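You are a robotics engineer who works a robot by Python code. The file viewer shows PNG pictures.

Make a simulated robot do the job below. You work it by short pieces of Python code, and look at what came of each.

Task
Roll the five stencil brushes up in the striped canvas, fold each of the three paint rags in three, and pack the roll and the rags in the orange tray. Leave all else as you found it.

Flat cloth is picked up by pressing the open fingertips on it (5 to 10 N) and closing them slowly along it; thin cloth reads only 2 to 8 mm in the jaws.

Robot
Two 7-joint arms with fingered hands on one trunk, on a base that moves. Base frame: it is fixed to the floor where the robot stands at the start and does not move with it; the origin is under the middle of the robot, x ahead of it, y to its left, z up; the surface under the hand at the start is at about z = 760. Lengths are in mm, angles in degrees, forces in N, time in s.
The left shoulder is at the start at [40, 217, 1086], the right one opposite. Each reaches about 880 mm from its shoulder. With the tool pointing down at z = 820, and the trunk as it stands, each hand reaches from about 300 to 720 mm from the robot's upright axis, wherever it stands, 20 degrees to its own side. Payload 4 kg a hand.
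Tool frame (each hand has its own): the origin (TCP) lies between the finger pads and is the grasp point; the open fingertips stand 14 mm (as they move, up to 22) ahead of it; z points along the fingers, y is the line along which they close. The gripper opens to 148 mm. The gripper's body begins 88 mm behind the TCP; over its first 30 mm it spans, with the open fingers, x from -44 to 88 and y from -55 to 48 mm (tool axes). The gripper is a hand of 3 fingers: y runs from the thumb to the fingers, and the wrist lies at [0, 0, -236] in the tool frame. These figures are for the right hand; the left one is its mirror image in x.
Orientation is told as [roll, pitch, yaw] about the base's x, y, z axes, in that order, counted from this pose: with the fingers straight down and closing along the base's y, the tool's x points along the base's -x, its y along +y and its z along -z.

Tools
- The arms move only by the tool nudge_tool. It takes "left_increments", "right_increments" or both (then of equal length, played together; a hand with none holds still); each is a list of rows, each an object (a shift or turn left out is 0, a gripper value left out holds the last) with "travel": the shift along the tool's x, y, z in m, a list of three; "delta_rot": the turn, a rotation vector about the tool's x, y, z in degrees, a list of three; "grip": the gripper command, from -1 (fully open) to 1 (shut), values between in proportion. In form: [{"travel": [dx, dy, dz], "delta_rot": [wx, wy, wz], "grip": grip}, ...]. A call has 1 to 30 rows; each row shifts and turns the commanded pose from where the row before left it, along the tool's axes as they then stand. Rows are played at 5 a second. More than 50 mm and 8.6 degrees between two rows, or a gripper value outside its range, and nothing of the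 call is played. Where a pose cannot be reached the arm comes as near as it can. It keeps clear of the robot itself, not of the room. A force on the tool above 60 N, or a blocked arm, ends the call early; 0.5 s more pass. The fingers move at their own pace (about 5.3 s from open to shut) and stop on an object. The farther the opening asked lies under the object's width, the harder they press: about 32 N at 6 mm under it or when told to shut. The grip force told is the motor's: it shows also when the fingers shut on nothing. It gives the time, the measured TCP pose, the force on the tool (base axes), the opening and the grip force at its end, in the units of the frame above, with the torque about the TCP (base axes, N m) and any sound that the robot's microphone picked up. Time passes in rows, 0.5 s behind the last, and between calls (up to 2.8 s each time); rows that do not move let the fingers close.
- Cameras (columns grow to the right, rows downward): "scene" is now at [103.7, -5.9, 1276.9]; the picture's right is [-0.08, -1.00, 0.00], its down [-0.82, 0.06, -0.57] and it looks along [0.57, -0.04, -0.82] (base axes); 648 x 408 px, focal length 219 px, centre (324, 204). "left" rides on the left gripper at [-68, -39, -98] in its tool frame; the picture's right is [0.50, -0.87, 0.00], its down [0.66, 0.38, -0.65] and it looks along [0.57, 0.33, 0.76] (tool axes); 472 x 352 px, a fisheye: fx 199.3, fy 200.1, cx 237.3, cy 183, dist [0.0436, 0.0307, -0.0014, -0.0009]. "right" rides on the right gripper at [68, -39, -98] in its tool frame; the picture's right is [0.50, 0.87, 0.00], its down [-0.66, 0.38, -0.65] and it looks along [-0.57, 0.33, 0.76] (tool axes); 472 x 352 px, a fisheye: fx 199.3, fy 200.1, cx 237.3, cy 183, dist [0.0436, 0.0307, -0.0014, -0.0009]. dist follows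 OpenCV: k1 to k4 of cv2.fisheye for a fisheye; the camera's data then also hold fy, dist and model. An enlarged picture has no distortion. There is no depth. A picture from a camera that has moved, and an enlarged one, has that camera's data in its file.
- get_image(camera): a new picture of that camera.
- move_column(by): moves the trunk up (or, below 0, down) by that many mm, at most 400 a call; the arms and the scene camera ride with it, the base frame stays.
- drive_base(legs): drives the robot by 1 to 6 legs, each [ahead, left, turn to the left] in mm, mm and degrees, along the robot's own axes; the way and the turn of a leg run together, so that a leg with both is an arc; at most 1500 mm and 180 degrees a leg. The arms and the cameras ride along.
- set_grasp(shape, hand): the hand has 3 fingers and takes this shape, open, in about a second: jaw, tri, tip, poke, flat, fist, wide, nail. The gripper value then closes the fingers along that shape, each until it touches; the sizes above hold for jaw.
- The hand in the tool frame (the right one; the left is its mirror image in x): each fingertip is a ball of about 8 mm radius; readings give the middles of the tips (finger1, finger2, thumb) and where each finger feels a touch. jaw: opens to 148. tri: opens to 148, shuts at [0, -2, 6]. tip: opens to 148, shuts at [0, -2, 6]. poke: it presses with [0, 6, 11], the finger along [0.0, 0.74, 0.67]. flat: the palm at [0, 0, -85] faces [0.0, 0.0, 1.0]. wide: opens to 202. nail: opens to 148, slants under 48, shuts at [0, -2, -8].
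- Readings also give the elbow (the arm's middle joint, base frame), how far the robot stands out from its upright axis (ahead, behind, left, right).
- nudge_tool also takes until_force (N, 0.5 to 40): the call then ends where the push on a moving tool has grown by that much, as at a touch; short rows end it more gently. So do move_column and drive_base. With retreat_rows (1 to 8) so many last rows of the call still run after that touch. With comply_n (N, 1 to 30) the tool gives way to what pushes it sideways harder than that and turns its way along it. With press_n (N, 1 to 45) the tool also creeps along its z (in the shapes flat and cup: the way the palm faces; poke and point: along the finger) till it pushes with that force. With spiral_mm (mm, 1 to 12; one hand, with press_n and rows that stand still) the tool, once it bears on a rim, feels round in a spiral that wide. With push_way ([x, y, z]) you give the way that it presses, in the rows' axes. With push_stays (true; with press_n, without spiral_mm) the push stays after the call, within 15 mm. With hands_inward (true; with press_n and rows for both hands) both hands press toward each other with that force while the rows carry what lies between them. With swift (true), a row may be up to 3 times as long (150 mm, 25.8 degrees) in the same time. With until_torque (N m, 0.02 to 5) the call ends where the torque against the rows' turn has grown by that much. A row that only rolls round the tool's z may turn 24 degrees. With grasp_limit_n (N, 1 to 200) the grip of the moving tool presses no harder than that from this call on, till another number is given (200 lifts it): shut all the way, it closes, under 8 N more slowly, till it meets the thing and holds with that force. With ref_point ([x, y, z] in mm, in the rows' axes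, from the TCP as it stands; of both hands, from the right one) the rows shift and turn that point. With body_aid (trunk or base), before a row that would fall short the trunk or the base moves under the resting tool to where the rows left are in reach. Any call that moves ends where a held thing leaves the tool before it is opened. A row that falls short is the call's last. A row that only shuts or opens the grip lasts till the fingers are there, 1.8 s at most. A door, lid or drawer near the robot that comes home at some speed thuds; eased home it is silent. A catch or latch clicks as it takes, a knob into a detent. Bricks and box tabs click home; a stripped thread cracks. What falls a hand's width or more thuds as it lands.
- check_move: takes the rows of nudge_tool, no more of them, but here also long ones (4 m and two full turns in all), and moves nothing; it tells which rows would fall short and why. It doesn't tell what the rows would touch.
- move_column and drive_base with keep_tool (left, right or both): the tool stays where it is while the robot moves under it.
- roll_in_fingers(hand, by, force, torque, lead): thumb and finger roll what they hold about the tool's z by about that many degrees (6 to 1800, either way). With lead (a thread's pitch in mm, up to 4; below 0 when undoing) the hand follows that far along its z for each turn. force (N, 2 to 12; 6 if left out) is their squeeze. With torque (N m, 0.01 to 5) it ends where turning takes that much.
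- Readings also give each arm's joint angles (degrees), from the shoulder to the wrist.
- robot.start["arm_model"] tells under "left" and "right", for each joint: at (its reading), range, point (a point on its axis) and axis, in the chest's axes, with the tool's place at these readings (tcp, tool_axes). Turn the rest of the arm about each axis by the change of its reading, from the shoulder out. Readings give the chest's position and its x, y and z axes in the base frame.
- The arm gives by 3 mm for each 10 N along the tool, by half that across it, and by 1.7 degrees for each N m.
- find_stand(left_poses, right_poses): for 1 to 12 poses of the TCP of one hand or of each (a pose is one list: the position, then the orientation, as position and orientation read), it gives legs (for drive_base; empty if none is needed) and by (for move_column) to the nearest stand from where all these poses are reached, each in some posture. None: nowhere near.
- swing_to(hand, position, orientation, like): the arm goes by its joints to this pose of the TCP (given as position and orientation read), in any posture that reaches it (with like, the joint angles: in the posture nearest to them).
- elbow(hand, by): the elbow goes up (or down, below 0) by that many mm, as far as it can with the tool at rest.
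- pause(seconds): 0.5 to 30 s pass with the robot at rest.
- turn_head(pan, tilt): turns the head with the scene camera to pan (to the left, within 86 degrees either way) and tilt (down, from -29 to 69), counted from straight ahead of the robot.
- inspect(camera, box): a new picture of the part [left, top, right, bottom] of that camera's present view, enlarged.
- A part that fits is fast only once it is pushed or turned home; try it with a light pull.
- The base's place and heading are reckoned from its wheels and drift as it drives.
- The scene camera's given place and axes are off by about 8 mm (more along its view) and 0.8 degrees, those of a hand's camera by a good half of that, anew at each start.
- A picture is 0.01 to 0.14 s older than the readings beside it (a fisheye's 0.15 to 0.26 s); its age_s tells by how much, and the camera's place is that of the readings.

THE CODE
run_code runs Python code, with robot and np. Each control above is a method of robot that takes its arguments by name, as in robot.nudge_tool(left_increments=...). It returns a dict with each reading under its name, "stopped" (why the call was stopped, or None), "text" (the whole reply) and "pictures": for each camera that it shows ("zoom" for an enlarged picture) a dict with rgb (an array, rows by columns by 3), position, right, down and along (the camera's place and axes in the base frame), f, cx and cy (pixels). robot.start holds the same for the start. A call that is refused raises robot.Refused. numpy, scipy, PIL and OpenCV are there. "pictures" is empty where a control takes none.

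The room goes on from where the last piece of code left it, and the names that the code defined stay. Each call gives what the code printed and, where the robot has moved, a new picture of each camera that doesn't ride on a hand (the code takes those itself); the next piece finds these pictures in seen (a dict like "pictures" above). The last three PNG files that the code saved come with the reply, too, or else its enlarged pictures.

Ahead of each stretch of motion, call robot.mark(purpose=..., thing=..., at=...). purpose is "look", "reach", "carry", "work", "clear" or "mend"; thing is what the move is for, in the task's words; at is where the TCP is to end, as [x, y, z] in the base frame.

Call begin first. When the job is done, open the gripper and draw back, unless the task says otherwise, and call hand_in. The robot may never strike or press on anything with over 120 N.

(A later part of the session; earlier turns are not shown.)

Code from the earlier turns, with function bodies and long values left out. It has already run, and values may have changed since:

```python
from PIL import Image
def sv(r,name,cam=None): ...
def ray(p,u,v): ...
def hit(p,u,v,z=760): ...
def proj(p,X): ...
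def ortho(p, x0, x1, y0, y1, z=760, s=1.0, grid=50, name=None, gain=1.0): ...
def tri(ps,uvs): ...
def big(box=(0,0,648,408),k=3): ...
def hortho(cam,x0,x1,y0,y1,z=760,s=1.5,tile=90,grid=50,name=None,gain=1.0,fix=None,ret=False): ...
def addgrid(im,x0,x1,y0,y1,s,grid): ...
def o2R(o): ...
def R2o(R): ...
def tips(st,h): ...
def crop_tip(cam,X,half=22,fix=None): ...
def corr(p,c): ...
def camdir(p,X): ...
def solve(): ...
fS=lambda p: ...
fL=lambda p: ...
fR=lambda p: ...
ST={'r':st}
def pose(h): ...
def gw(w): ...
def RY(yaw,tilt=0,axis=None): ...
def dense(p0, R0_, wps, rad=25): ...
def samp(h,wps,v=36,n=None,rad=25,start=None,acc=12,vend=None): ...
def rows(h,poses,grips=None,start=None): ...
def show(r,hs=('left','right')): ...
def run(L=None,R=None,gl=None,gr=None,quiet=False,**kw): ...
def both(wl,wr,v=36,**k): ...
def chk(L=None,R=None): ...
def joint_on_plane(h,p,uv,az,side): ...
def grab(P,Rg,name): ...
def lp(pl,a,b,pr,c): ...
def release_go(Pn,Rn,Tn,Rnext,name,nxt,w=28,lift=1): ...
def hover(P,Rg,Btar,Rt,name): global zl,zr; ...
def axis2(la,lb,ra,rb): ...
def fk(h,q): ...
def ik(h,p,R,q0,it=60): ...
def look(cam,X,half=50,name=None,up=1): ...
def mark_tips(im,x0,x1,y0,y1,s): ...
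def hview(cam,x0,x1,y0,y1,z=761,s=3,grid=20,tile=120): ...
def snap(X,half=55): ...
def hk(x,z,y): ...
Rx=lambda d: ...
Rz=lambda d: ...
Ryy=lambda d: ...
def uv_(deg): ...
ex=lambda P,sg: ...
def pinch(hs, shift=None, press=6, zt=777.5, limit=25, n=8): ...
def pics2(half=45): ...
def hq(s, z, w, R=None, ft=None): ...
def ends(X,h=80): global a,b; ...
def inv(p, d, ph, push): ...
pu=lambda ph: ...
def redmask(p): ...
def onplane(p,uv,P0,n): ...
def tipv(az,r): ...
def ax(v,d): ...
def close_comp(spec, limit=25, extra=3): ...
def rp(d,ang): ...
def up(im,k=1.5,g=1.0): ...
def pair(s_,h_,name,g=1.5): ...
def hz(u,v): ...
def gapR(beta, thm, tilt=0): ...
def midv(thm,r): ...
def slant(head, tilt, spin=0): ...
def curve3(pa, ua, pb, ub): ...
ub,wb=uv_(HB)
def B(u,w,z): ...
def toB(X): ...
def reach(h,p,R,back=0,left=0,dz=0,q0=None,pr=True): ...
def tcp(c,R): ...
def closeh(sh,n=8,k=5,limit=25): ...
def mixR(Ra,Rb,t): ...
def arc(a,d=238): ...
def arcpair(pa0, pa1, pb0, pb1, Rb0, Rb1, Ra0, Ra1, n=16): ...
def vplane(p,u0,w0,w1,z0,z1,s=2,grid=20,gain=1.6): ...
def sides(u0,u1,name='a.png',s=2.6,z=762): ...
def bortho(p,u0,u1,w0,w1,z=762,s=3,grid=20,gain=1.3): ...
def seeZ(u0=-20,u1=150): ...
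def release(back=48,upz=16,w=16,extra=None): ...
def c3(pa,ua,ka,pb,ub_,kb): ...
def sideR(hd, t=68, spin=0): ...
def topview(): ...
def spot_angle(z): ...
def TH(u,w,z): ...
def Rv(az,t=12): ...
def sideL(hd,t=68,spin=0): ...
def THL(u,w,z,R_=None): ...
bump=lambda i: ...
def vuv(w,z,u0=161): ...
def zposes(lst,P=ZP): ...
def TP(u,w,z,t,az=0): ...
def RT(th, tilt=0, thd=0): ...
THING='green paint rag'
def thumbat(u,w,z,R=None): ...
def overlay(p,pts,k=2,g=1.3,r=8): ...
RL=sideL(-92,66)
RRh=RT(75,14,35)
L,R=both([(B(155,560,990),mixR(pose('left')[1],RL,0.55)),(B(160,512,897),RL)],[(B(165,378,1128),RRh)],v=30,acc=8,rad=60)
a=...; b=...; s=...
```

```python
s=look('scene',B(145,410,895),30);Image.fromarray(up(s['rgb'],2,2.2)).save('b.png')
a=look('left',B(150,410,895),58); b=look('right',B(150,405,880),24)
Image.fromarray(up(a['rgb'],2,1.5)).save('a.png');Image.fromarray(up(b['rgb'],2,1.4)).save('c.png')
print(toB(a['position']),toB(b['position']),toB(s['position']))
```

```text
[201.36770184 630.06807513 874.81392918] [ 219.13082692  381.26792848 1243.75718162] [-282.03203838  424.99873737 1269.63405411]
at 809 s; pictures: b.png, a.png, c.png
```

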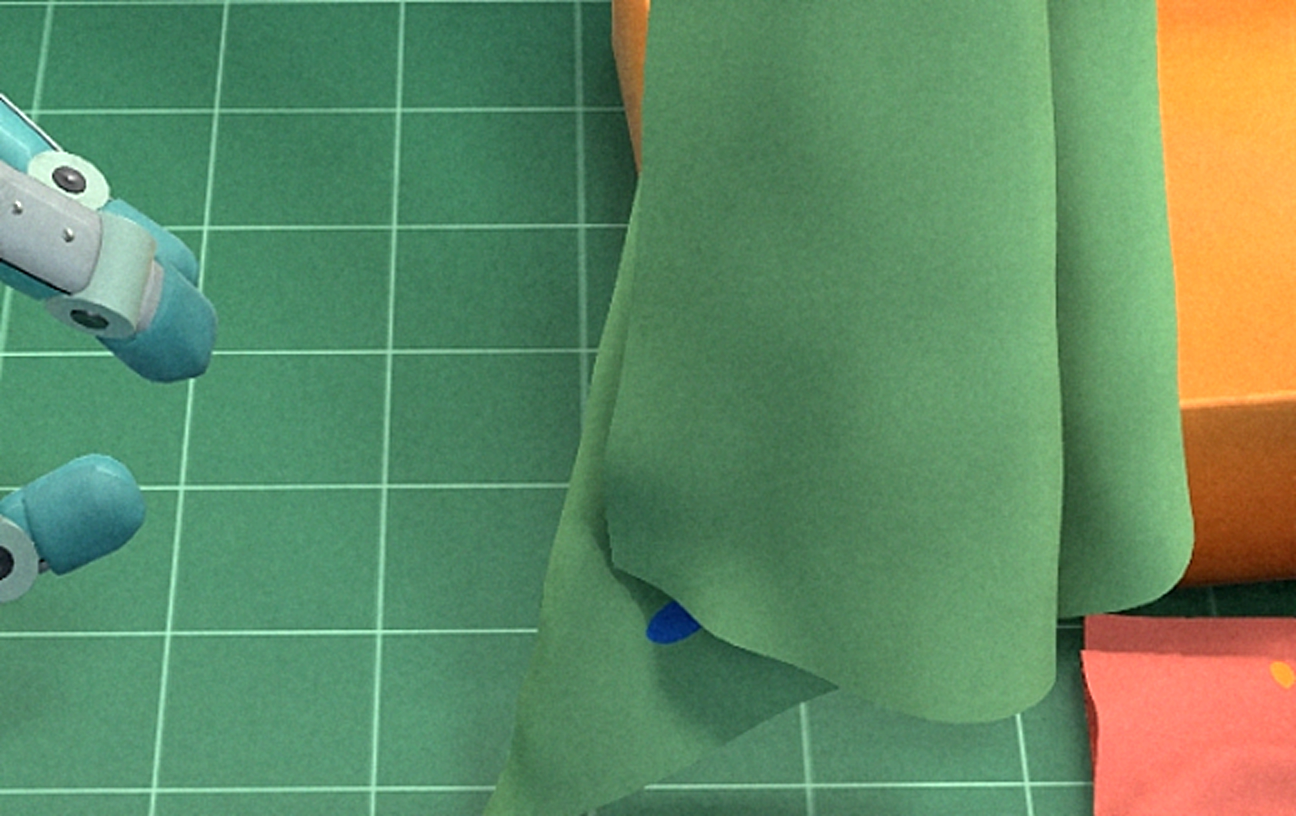

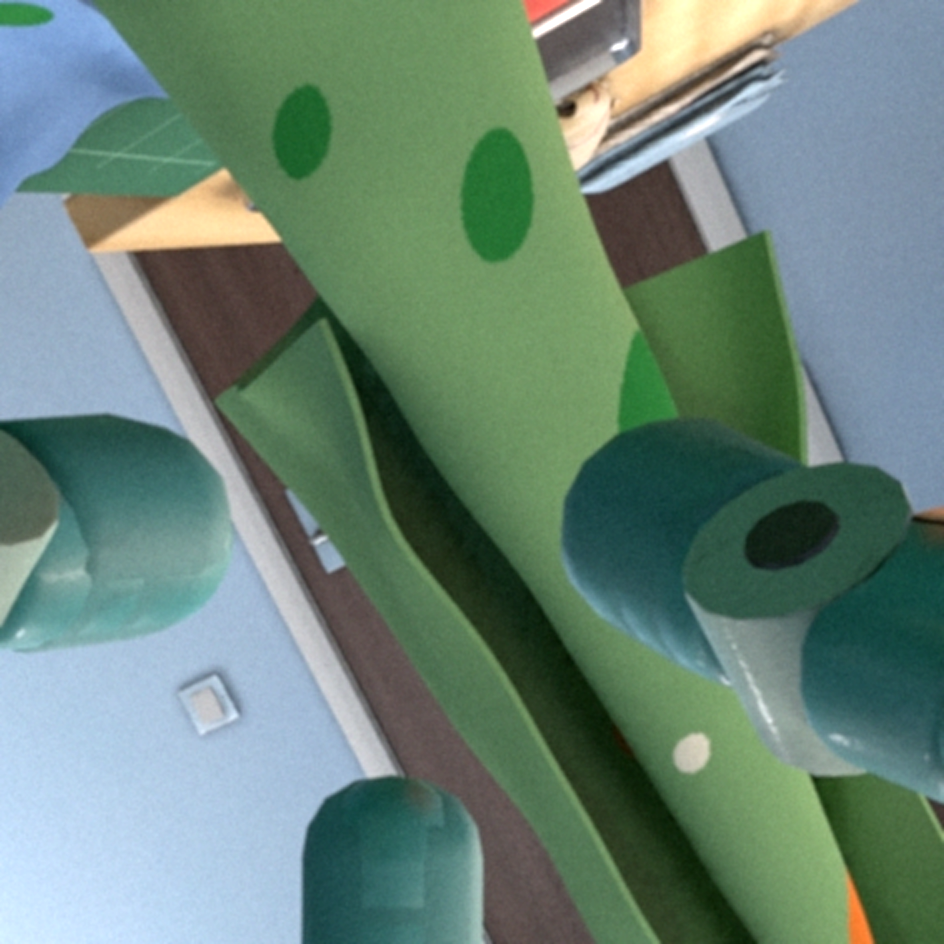

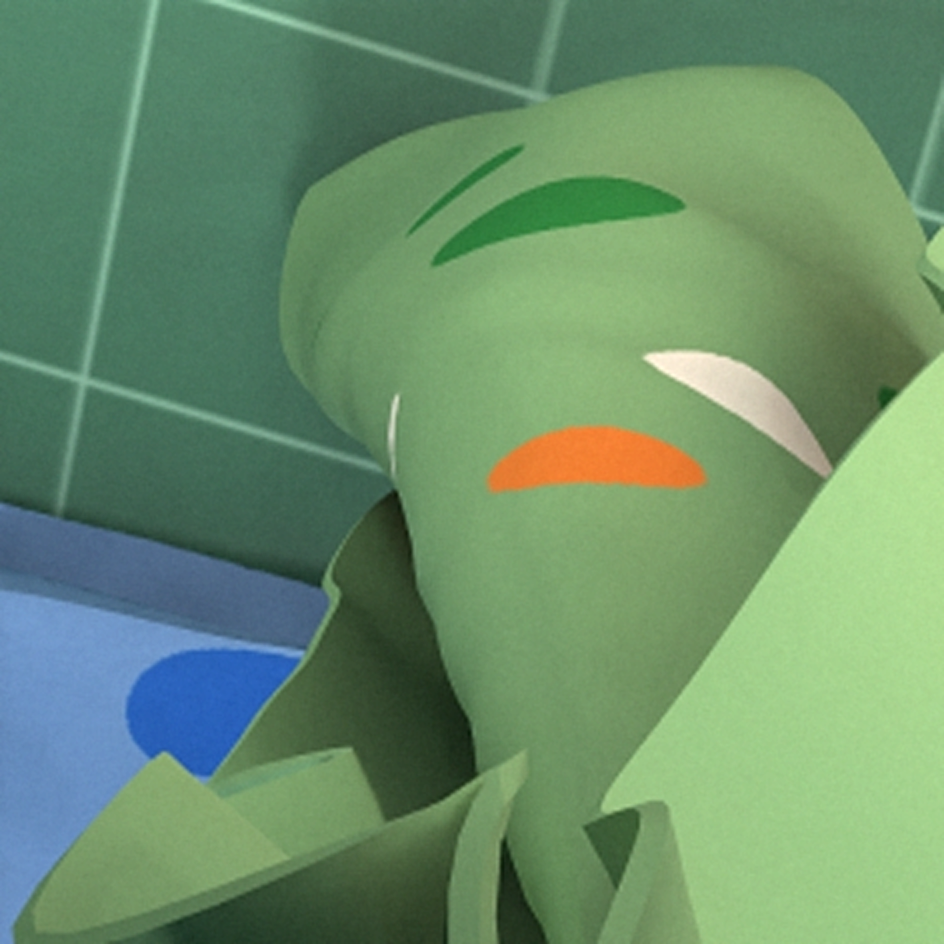

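```python
X,e=tri([a,s],[np.array((325,320))/2,np.array((614,566))/2]); print('B',toB(X).round(1),e)
hs_=[(614,566),(607,520),(606,470),(617,390),(630,290),(640,180),(646,80),(650,0)]
E=c3(a,[(325,320),(350,390),(372,480),(410,548),(470,630),(530,720),(590,830),(655,940)],2,s,hs_,2)
print('bottom hem');E2=c3(a,[(300,340),(270,365),(238,388)],2,s,[(614,566),(660,590),(720,635),(840,688),(930,718)],2)
for nm,pa,pb in [('g1',(302,132),(465,190)),('g2',(497,195),(555,215)),('w',(691,753),(394,435))]:
    X,e=tri([a,b],[np.array(pa)/2,np.array(pb)/2]); print(nm,toB(X).round(1),e)
def onw(p,q,w):
    d=ray(p,q[0]/2,q[1]/2); o=np.array(p['position']); t=(w-toB(o)[1])/(d@wb); return toB(o+t*d).round()
for q in [(290,255),(360,350),(440,470),(530,590),(620,730)]: print(q,onw(a,q,410),onw(a,q,395))
for q in [(218,400),(330,545),(440,700),(540,840)]: print('outer',q,onw(a,q,395),onw(a,q,370))
for q in [(700,635),(840,688),(960,722),(1055,680)]:
    d=ray(s,q[0]/2,q[1]/2); o=np.array(s['position']); print(q,[toB(o+(uu-toB(o)[0])/(d@ub)*d).round().tolist() for uu in (120,135)])
```

```text
B [144.6 416.7 860.5] [array([-5.7, -2. ]), array([ 0.9, -4.5])]
[[146.0, 418.0, 862.0], [145.0, 418.0, 872.0], [142.0, 419.0, 885.0], [142.0, 418.0, 896.0], [144.0, 416.0, 912.0], [146.0, 414.0, 928.0], [146.0, 413.0, 949.0], [148.0, 412.0, 970.0]]
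bottom hem
[[141.0, 417.0, 862.0], [133.0, 408.0, 863.0], [124.0, 401.0, 863.0]]
g1 [164.5 420.3 838.1] [array([ 26.9, -20.3]), array([-17.8,  39.3])]
g2 [174.8 407.3 857.5] [array([ 2.5, -1.9]), array([-1.6,  4.2])]
w [165.4 409.8 944.2] [array([ 0.5, -0.4]), array([-0.5,  1.2])]
(290, 255) [144. 410. 851.] [140. 395. 849.]
(360, 350) [147. 410. 867.] [143. 395. 867.]
(440, 470) [150. 410. 888.] [146. 395. 889.]
(530, 590) [154. 410. 911.] [151. 395. 913.]
(620, 730) [157. 410. 937.] [154. 395. 941.]
outer (218, 400) [118. 395. 863.] [109. 370. 862.]
outer (330, 545) [124. 395. 892.] [116. 370. 894.]
outer (440, 700) [129. 395. 924.] [121. 370. 929.]
outer (540, 840) [133. 395. 953.] [126. 370. 962.]
(700, 635) [[120.0, 401.0, 864.0], [135.0, 400.0, 849.0]]
(840, 688) [[120.0, 374.0, 850.0], [135.0, 372.0, 834.0]]
(960, 722) [[120.0, 350.0, 840.0], [135.0, 347.0, 824.0]]
(1055, 680) [[120.0, 333.0, 851.0], [135.0, 329.0, 836.0]]
at 809 s; pictures: none, as the robot has not moved
```

```python
a2=look('left',B(200,360,900),45); b2=look('right',B(185,360,880),30)
Image.fromarray(up(a2['rgb'],2,1.5)).save('a.png');Image.fromarray(up(b2['rgb'],2,1.3)).save('c.png')
Dq=a['position']; 
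X,e=tri([a,b2],[np.array((767,235))/2,proj(b2,B(205,350,866))[0]]); print(toB(X),proj(b2,B(205,350,866))*2)
```

```text
[205.5871714  351.25597714 881.08673273] [[573.24051404 363.67539221]]
at 809 s; pictures: a.png, c.png
```

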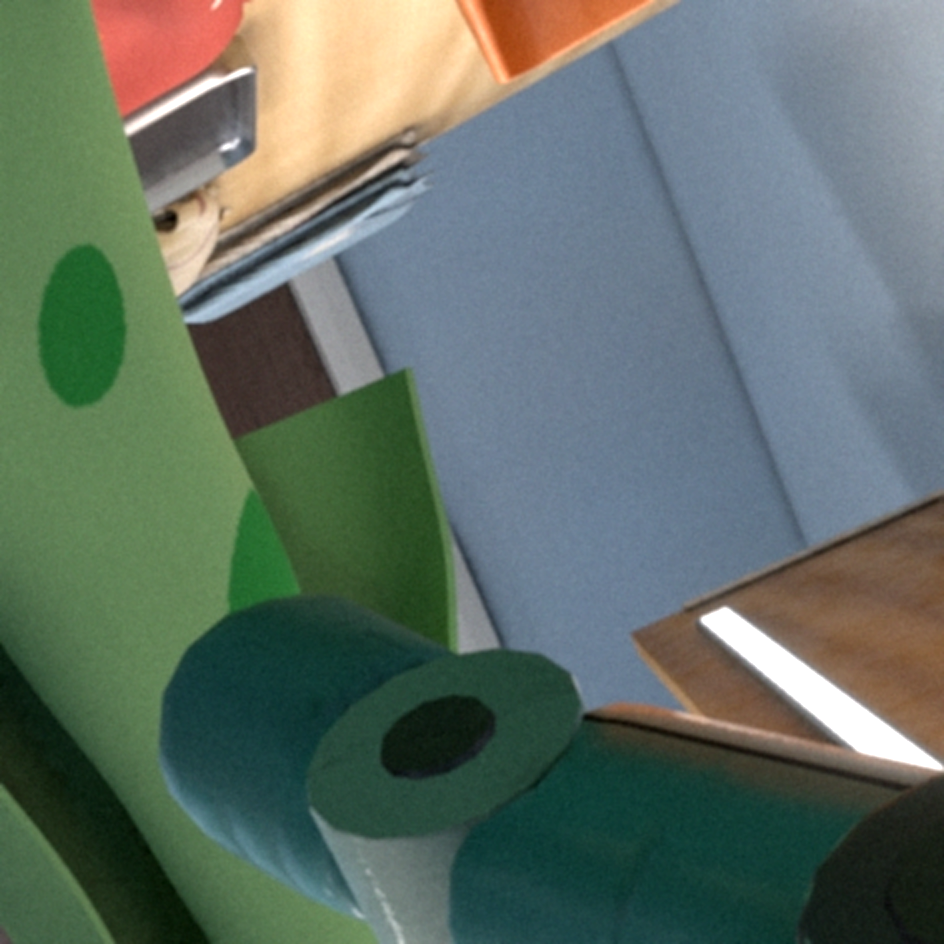

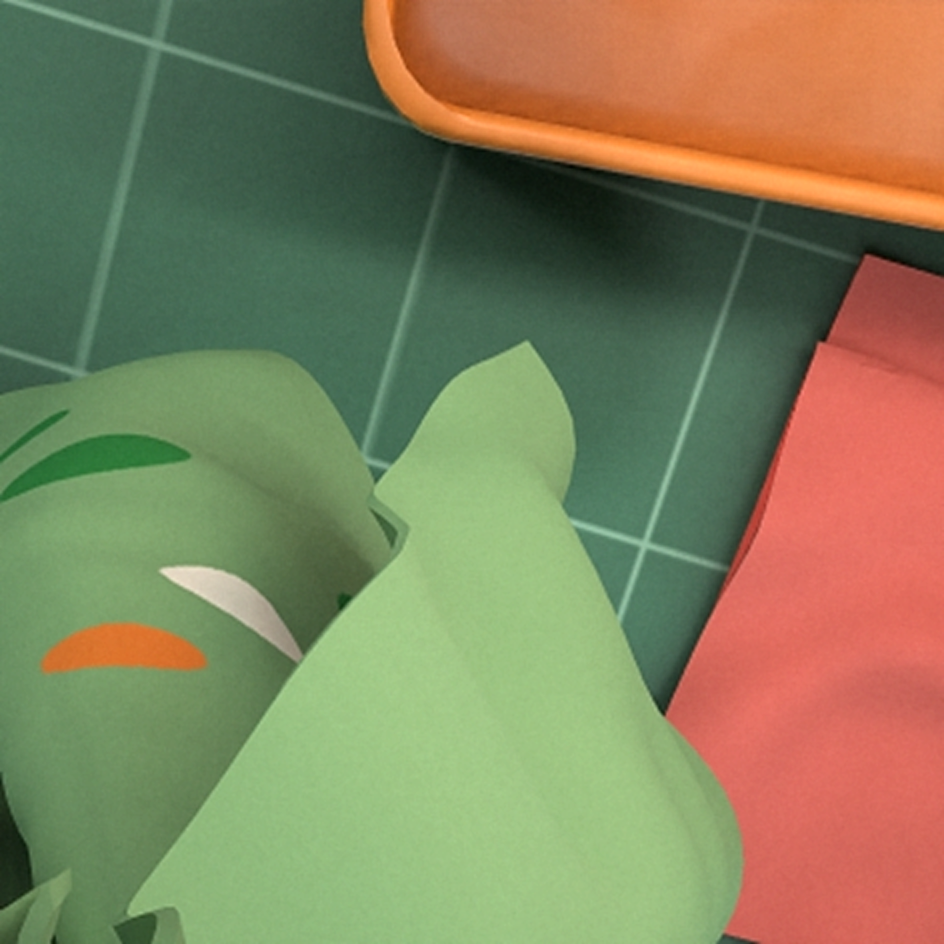

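```python
X,e=tri([a2,b2],[np.array((408,370))/2,np.array((527,342))/2]); print('D',toB(X).round(1),e)
E=c3(a2,[(408,370),(425,440),(447,520),(452,600),(452,648)],2,b2,[(527,342),(460,375),(420,435),(375,495),(405,535),(395,560),(310,655),(130,910)],2)
E=c3(a2,[(408,370),(340,397),(290,415),(236,438)],2,b2,[(527,342),(555,385),(575,420),(574,470),(562,515)],2)
RRh=RT(138,13,10)
L,R=both([(B(192,492,908),RL)],[(B(162,378,1128),RRh)],v=18,acc=4); print(len(L))
if 'every row' in chk(L,R):
    r=run(L,R); print(r['stands out'],toB(r['left_elbow']))
    s=look('scene',B(170,400,890),50);Image.fromarray(up(s['rgb'],2,2.0)).save('b.png')
    a=look('left',B(190,400,890),80); b=look('right',B(175,390,860),40)
    Image.fromarray(up(a['rgb'],2,1.4)).save('a.png');Image.fromarray(up(b['rgb'],2,1.3)).save('c.png')
```

```text
D [206.  357.5 880.3] [array([ 1.2, -0.7]), array([-0.5,  1.5])]
[[206.0, 358.0, 880.0], [204.0, 361.0, 890.0], [202.0, 364.0, 901.0], [199.0, 367.0, 911.0], [196.0, 368.0, 917.0]]
[[206.0, 357.0, 880.0], [196.0, 347.0, 880.0], [188.0, 346.0, 879.0], [184.0, 347.0, 878.0]]
23
every row is in reach
left fingertips at the last pose, as now bent (base frame): [[402.0, 754.0, 885.0], [405.0, 738.0, 924.0], [440.0, 749.0, 904.0]]
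right fingertips at the last pose, as now bent (base frame): [[407.0, 638.0, 1126.0], [398.0, 629.0, 1124.0], [394.0, 641.0, 1124.0]]
left [415.0, 752.5, 906.8] [0.9, 66.0, 97.1] F [-0.1, -0.7, -3.3] w 35.2 gf 0.1 tips [[-21.4, 13.3, 6.4], [20.8, 11.8, 4.5], [-0.7, -25.2, 6.5]]
right [402.0, 636.2, 1126.8] [8.2, 10.2, -122.9] F [-0.3, -1.6, 0.1] w 16.4 gf 25.9 tips [[4.8, 4.2, 2.1], [-7.9, -0.4, 1.9], [-0.1, -10.5, 2.3]]
 t 814.3 stopped None {"left joints allow a turn about the tool's z of": [170.0, -220.0], "right joints allow a turn about the tool's z of": [290.0, -50.0]}
[650.0, 280.0, 490.0, 340.0] [ -45.83199905  844.60903847 1034.        ]
at 814 s; pictures: scene, b.png, a.png, c.png
```

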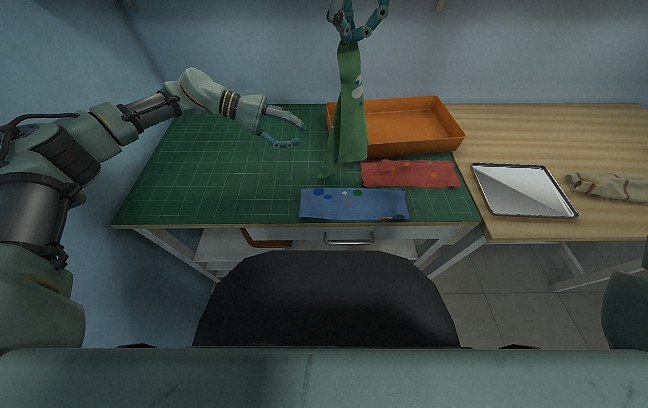

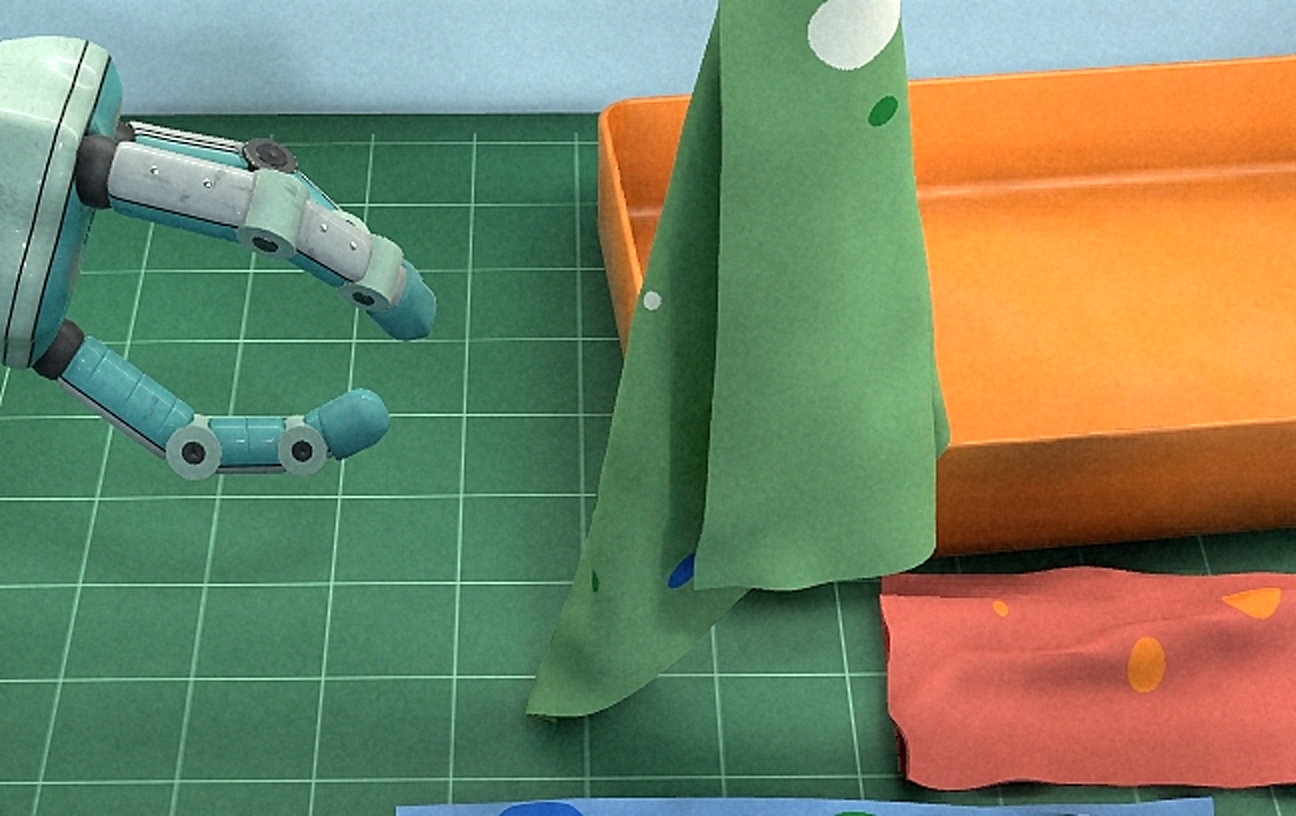

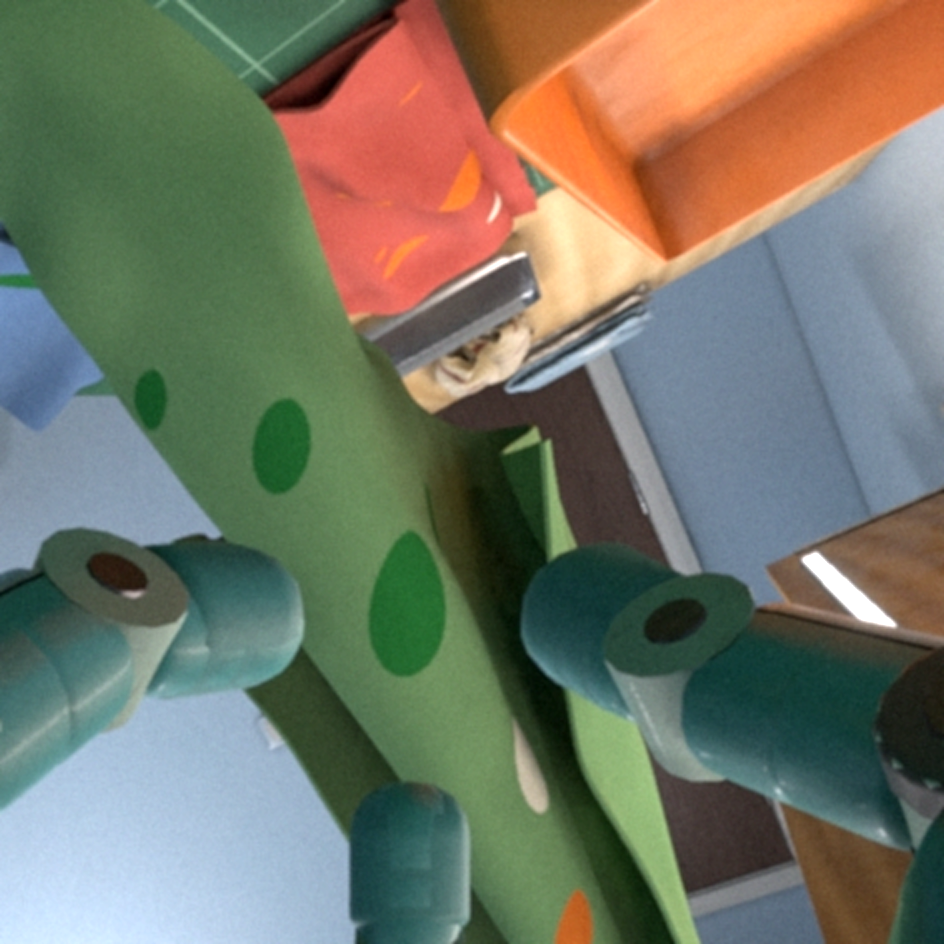

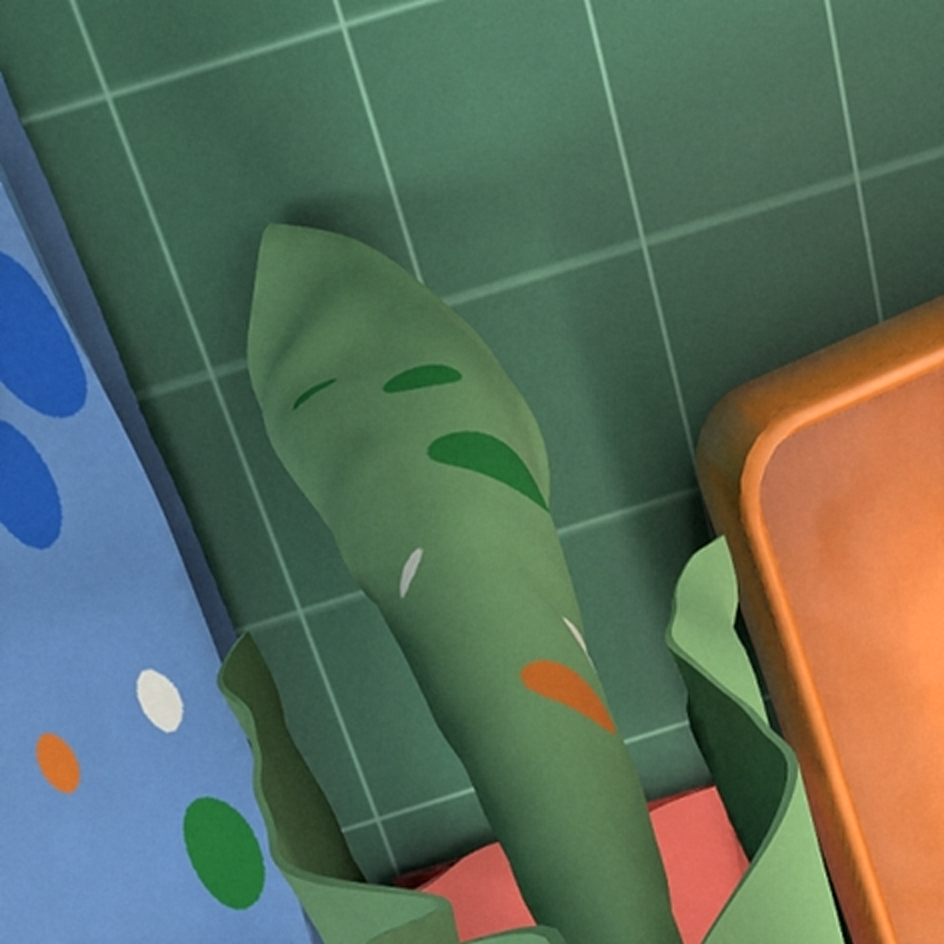

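```python
s=look('scene',B(140,395,895),30);Image.fromarray(up(s['rgb'],2,2.2)).save('b.png')
X,e=tri([a,b],[np.array((547,440))/2,np.array((724,536))/2]); print('D',toB(X).round(1),e)
b3=look('right',B(140,390,890),26);Image.fromarray(up(b3['rgb'],2,1.5)).save('c.png')
a3=look('left',B(140,390,900),50);Image.fromarray(up(a3['rgb'],2,1.5)).save('a.png')
```

```text
D [211.7 383.4 882. ] [array([-1.3,  0.4]), array([ 1.6, -0.3])]
at 814 s; pictures: b.png, c.png, a.png
```

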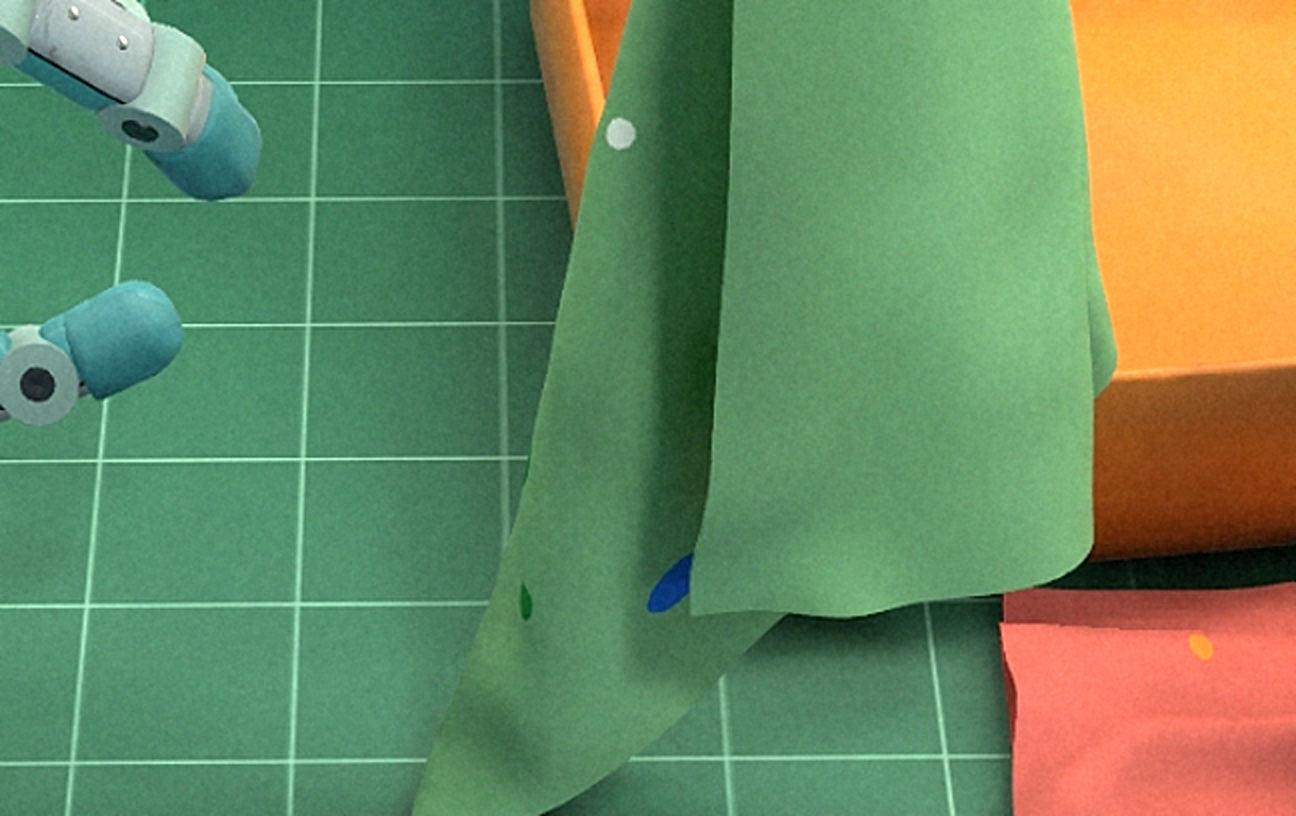

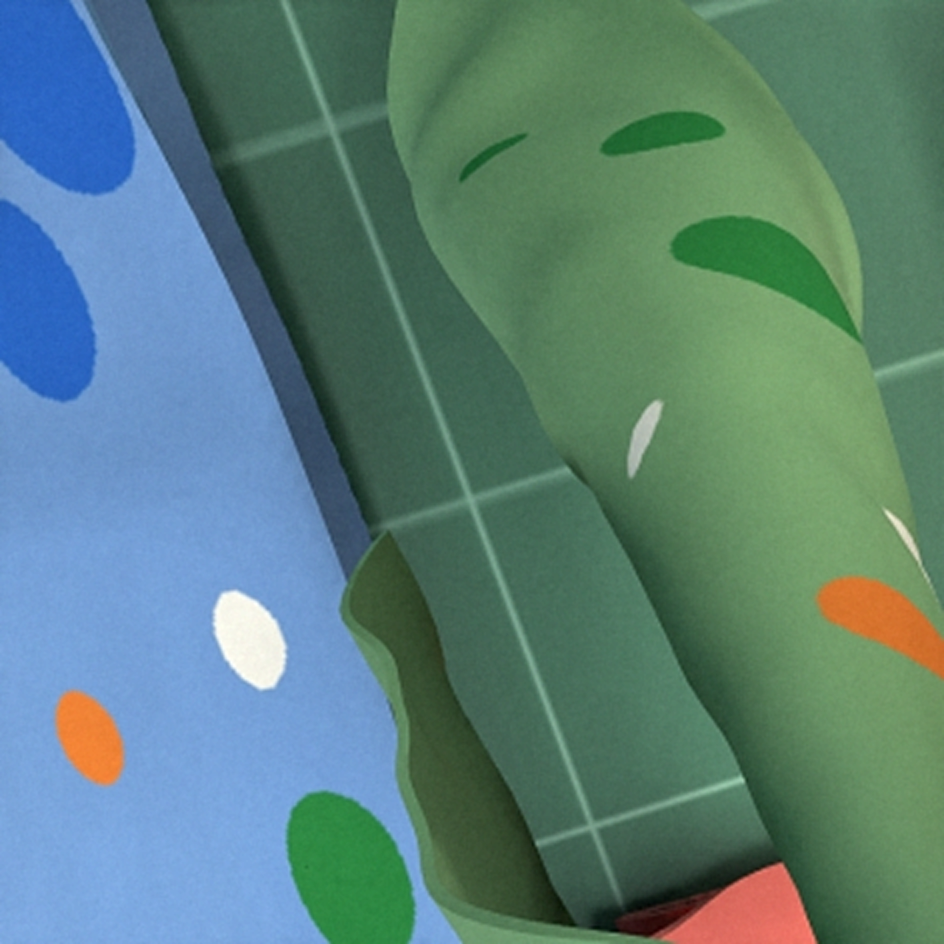

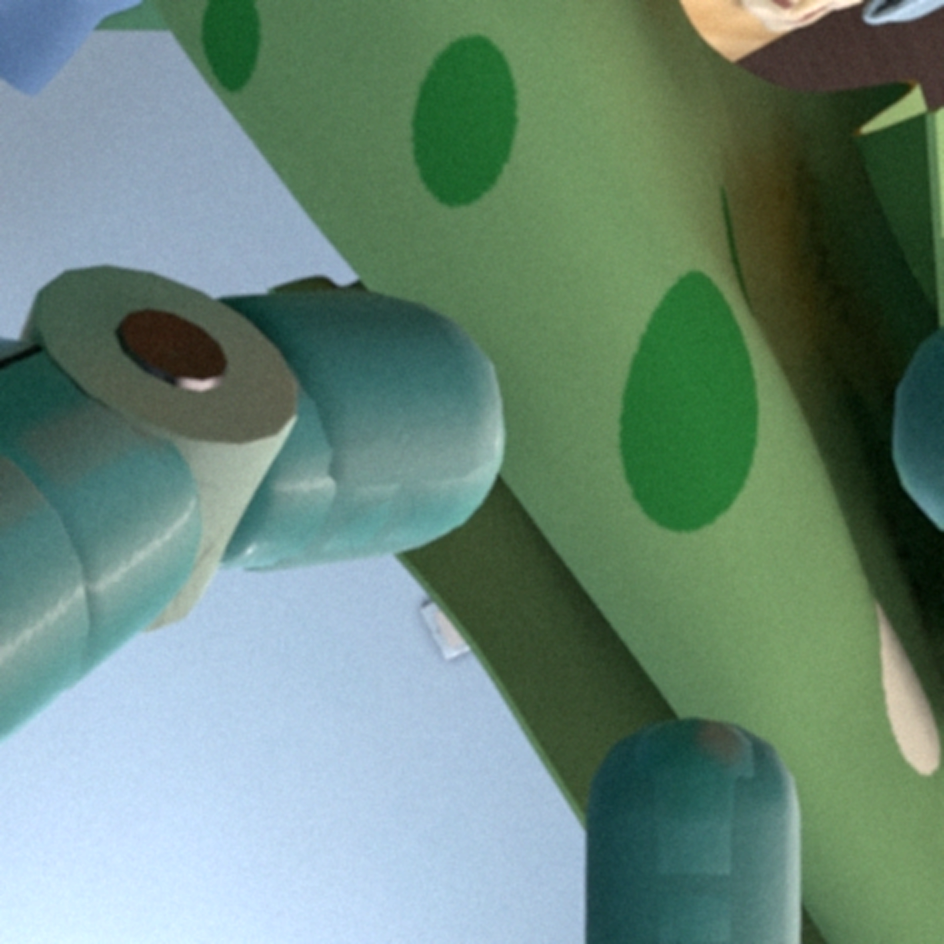

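```python
X,e=tri([s,b3],[np.array((691,614))/2,np.array((388,532))/2]); print('B',toB(X).round(1),e)
X,e=tri([s,b3,a3],[np.array((621,133))/2,np.array((645,438))/2,np.array((621,133))/2]) if False else tri([s,b3],[np.array((621,133))/2,np.array((645,438))/2]); print('white',toB(X).round(1),e)
hs_=[(691,614),(693,555),(706,500),(713,420),(722,300),(729,180),(734,0)]
E=c3(a3,[(270,293),(400,555),(470,650),(530,740),(583,825)],2,s,hs_,2)
E=c3(s,[(691,614),(780,613),(850,617),(920,603),(1000,592)],2,b3,[(388,532),(425,590),(445,660),(455,700),(500,770),(540,850),(575,925)],2)
for q in [(410,190),(480,320),(570,465),(680,660),(740,770)]:
    print('pleat',q,[toB(hit(b3,q[0]/2,q[1]/2,zz)).round()[:2].tolist() for zz in (860,885,910)])
for q in [(250,140),(360,280),(500,478),(670,710)]: print(q,onw(a3,q,410),onw(a3,q,395))
```

```text
B [123.7 386.7 858.6] [array([ 0.9, -0.1]), array([-0.7, -1.8])]
white [156.  402.1 942.4] [array([ 0., -0.]), array([-0. , -0.3])]
[[124.0, 387.0, 863.0], [122.0, 386.0, 902.0], [124.0, 386.0, 919.0], [126.0, 385.0, 934.0], [127.0, 386.0, 948.0]]
[[124.0, 387.0, 859.0], [125.0, 370.0, 858.0], [126.0, 356.0, 855.0], [128.0, 343.0, 857.0], [128.0, 332.0, 858.0]]
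pleat (410, 190) [[140.0, 419.0], [141.0, 421.0], [142.0, 423.0]]
pleat (480, 320) [[142.0, 405.0], [143.0, 408.0], [144.0, 411.0]]
pleat (570, 465) [[147.0, 388.0], [147.0, 392.0], [148.0, 396.0]]
pleat (680, 660) [[152.0, 364.0], [152.0, 370.0], [152.0, 375.0]]
pleat (740, 770) [[155.0, 349.0], [155.0, 356.0], [155.0, 363.0]]
(250, 140) [142. 410. 849.] [135. 395. 847.]
(360, 280) [146. 410. 869.] [140. 395. 868.]
(500, 478) [151. 410. 897.] [144. 395. 898.]
(670, 710) [156. 410. 932.] [151. 395. 935.]
at 814 s; pictures: none, as the robot has not moved
```

```python
th=tipv(-90,23.5)
way=[(165,455,900,-90,65),(139,428,888,-86,63),(137,398,884,-80,62),(138,366,881,-76,62)]
W=[thumbat(u,w,z,sideL(hd,t)) for u,w,z,hd,t in way]
q=None
for p,R_ in W: q=reach('left',p,R_,q0=q)[0]
L=samp('left',W[:3],v=12,acc=5,rad=15); print(len(L)); chk(L)
```

```text
left [142. 460. 903.] err 0.0 0.0 q [ 80.  43. -89.  92. -52.  50.   7.] elbow(chest) [319. 443. -49.]
left [115. 432. 891.] err 0.0 0.0 q [ 83.  43. -96. 103. -57.  34.  24.] elbow(chest) [320. 444. -37.]
left [113. 399. 887.] err 0.0 0.0 q [  92.   38. -110.  108.  -58.   15.   42.] elbow(chest) [339. 421.   5.]
left [114. 365. 884.] err 0.0 0.0 q [ 101.   30. -124.  110.  -48.   -3.   50.] elbow(chest) [362. 375.  50.]
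14
every row is in reach
left fingertips at the last pose, as now bent (base frame): [[337.0, 650.0, 865.0], [343.0, 633.0, 903.0], [376.0, 653.0, 884.0]]
at 814 s; pictures: scene
```

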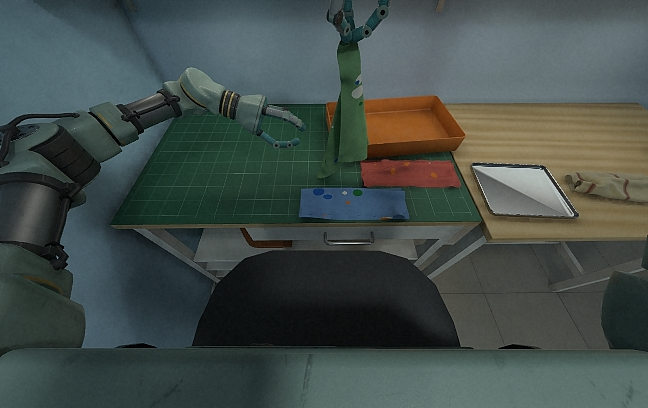

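```python
robot.mark(purpose='mend',thing=THING,at=[float(x) for x in W[3][0]])
r=run(L,gl=gw(31)); print(r['stands out'],[toB(x).round() for x in tips(r,'left')])
s=look('scene',B(135,395,890),32);Image.fromarray(up(s['rgb'],2,2.0)).save('b.png')
b3=look('right',B(140,390,890),28);Image.fromarray(up(b3['rgb'],2,1.5)).save('c.png')
a3=look('left',B(125,385,885),60);Image.fromarray(up(a3['rgb'],2,1.5)).save('a.png')
```

```text
left [350.5, 651.0, 886.7] [-0.4, 62.2, 107.5] F [-1.0, -0.2, -3.9] w 30.2 gf 0.1 tips [[-20.1, 12.4, 5.9], [21.2, 11.9, 5.8], [-0.5, -22.8, 5.6]]
 t 817.5 stopped None {"left joints allow a turn about the tool's z of": [220.0, -250.0]}
[600.0, 280.0, 500.0, 340.0] [array([100., 402., 866.]), array([103., 383., 903.]), array([136., 399., 884.])]
at 818 s; pictures: scene, b.png, c.png, a.png
```

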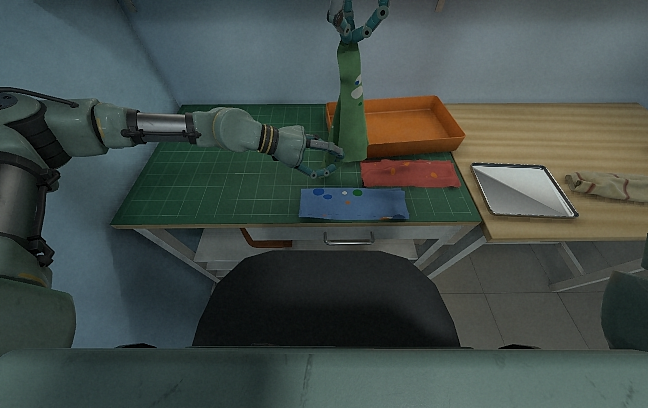

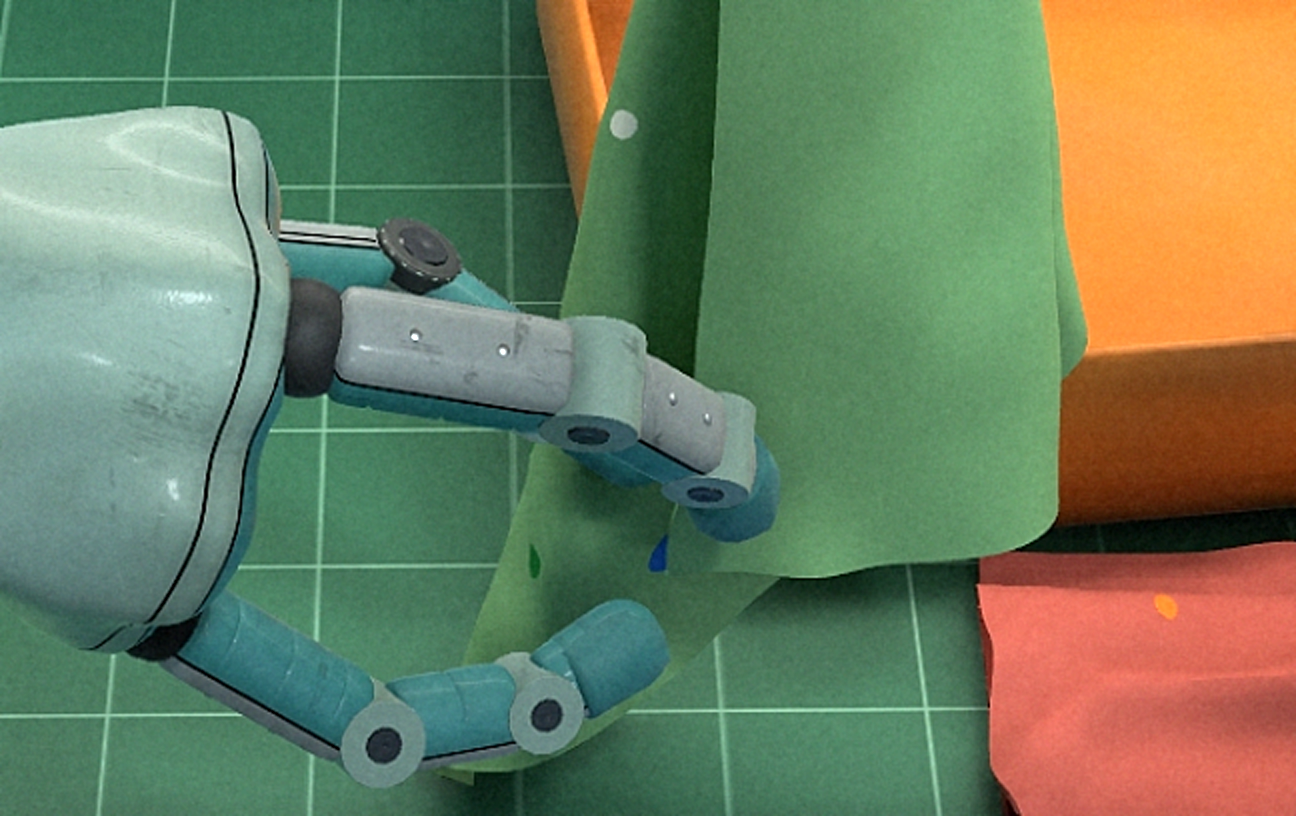

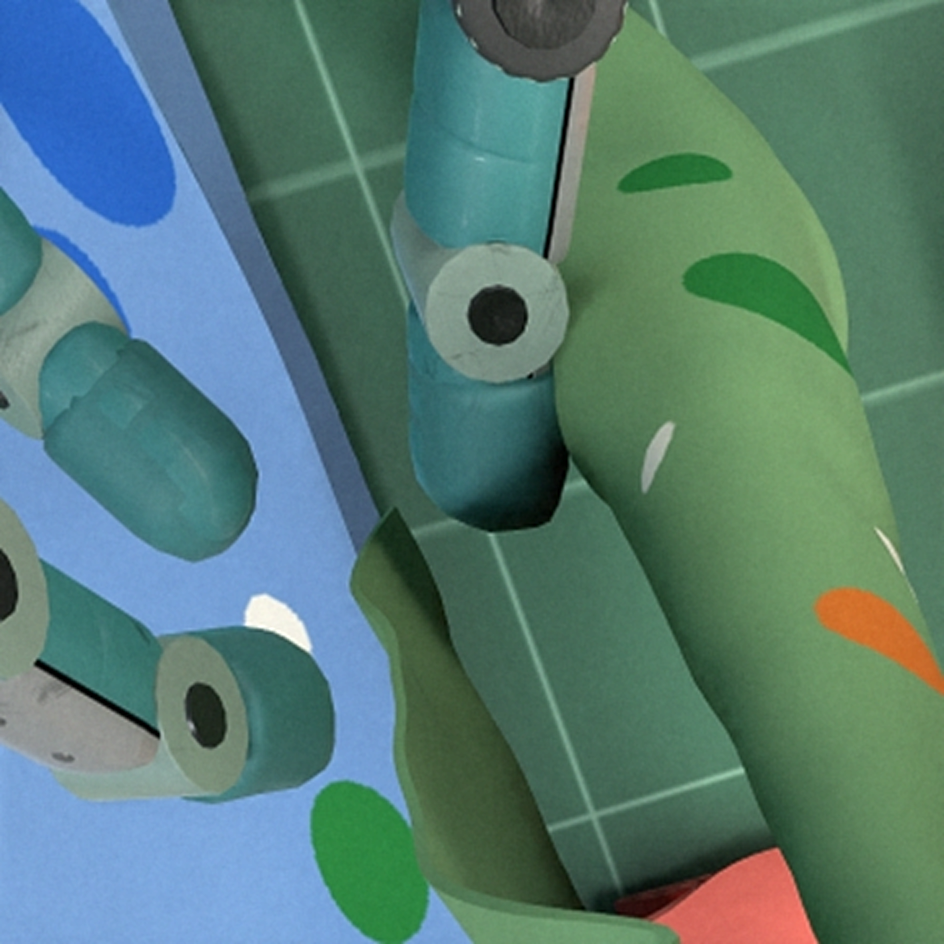

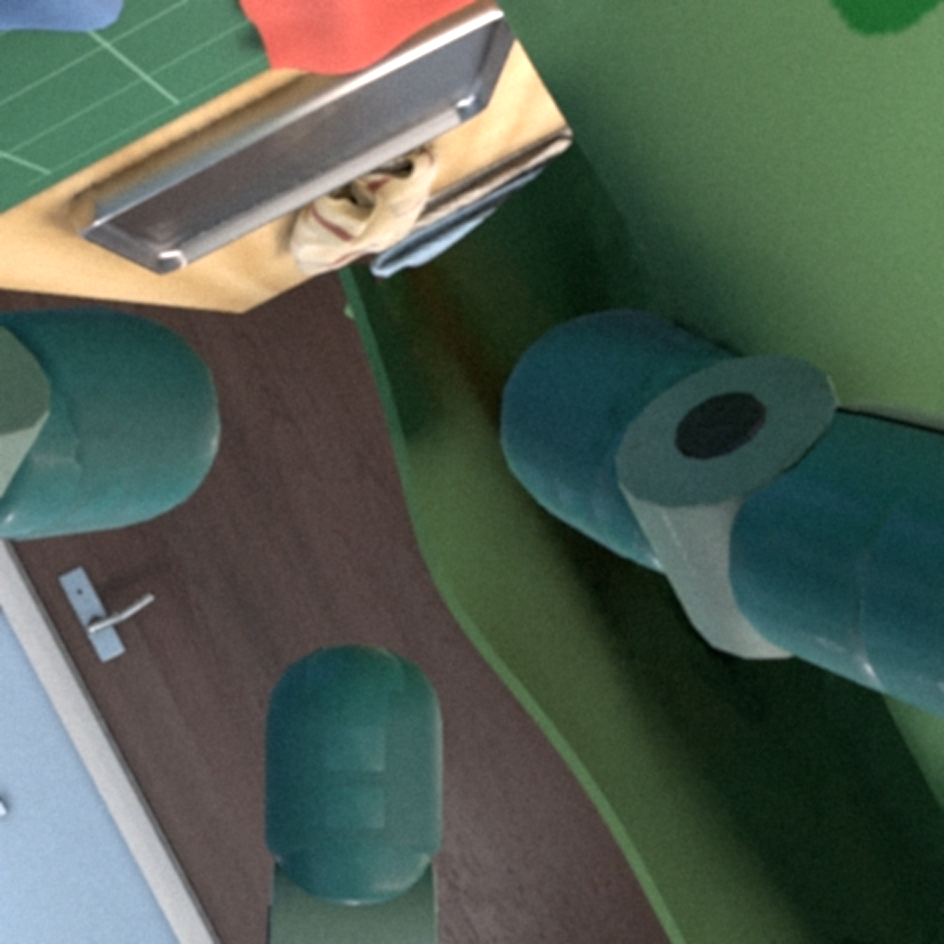

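```python
L=samp('left',[thumbat(140,365,883,sideL(-79,62))],v=7,acc=4); print(len(L))
r=run(L); print(r['stands out'],[toB(x).round() for x in tips(r,'left')])
s=look('scene',B(130,380,885),32);Image.fromarray(up(s['rgb'],2,2.0)).save('b.png')
b3=look('right',B(135,380,890),28);Image.fromarray(up(b3['rgb'],2,1.5)).save('c.png')
a3=look('left',B(125,375,880),60);Image.fromarray(up(a3['rgb'],2,1.5)).save('a.png')
```

```text
7
left [359.7, 617.0, 885.8] [0.1, 62.0, 109.6] F [-0.3, -0.3, -3.2] w 30.2 gf 0.1 tips [[-20.1, 12.4, 5.9], [21.2, 11.9, 5.8], [-0.5, -22.8, 5.6]]
 t 819.9 stopped None {"left joints allow a turn about the tool's z of": [240.0, -250.0]}
[600.0, 280.0, 460.0, 340.0] [array([104., 367., 865.]), array([108., 348., 902.]), array([140., 365., 883.])]
at 820 s; pictures: scene, b.png, c.png, a.png
```

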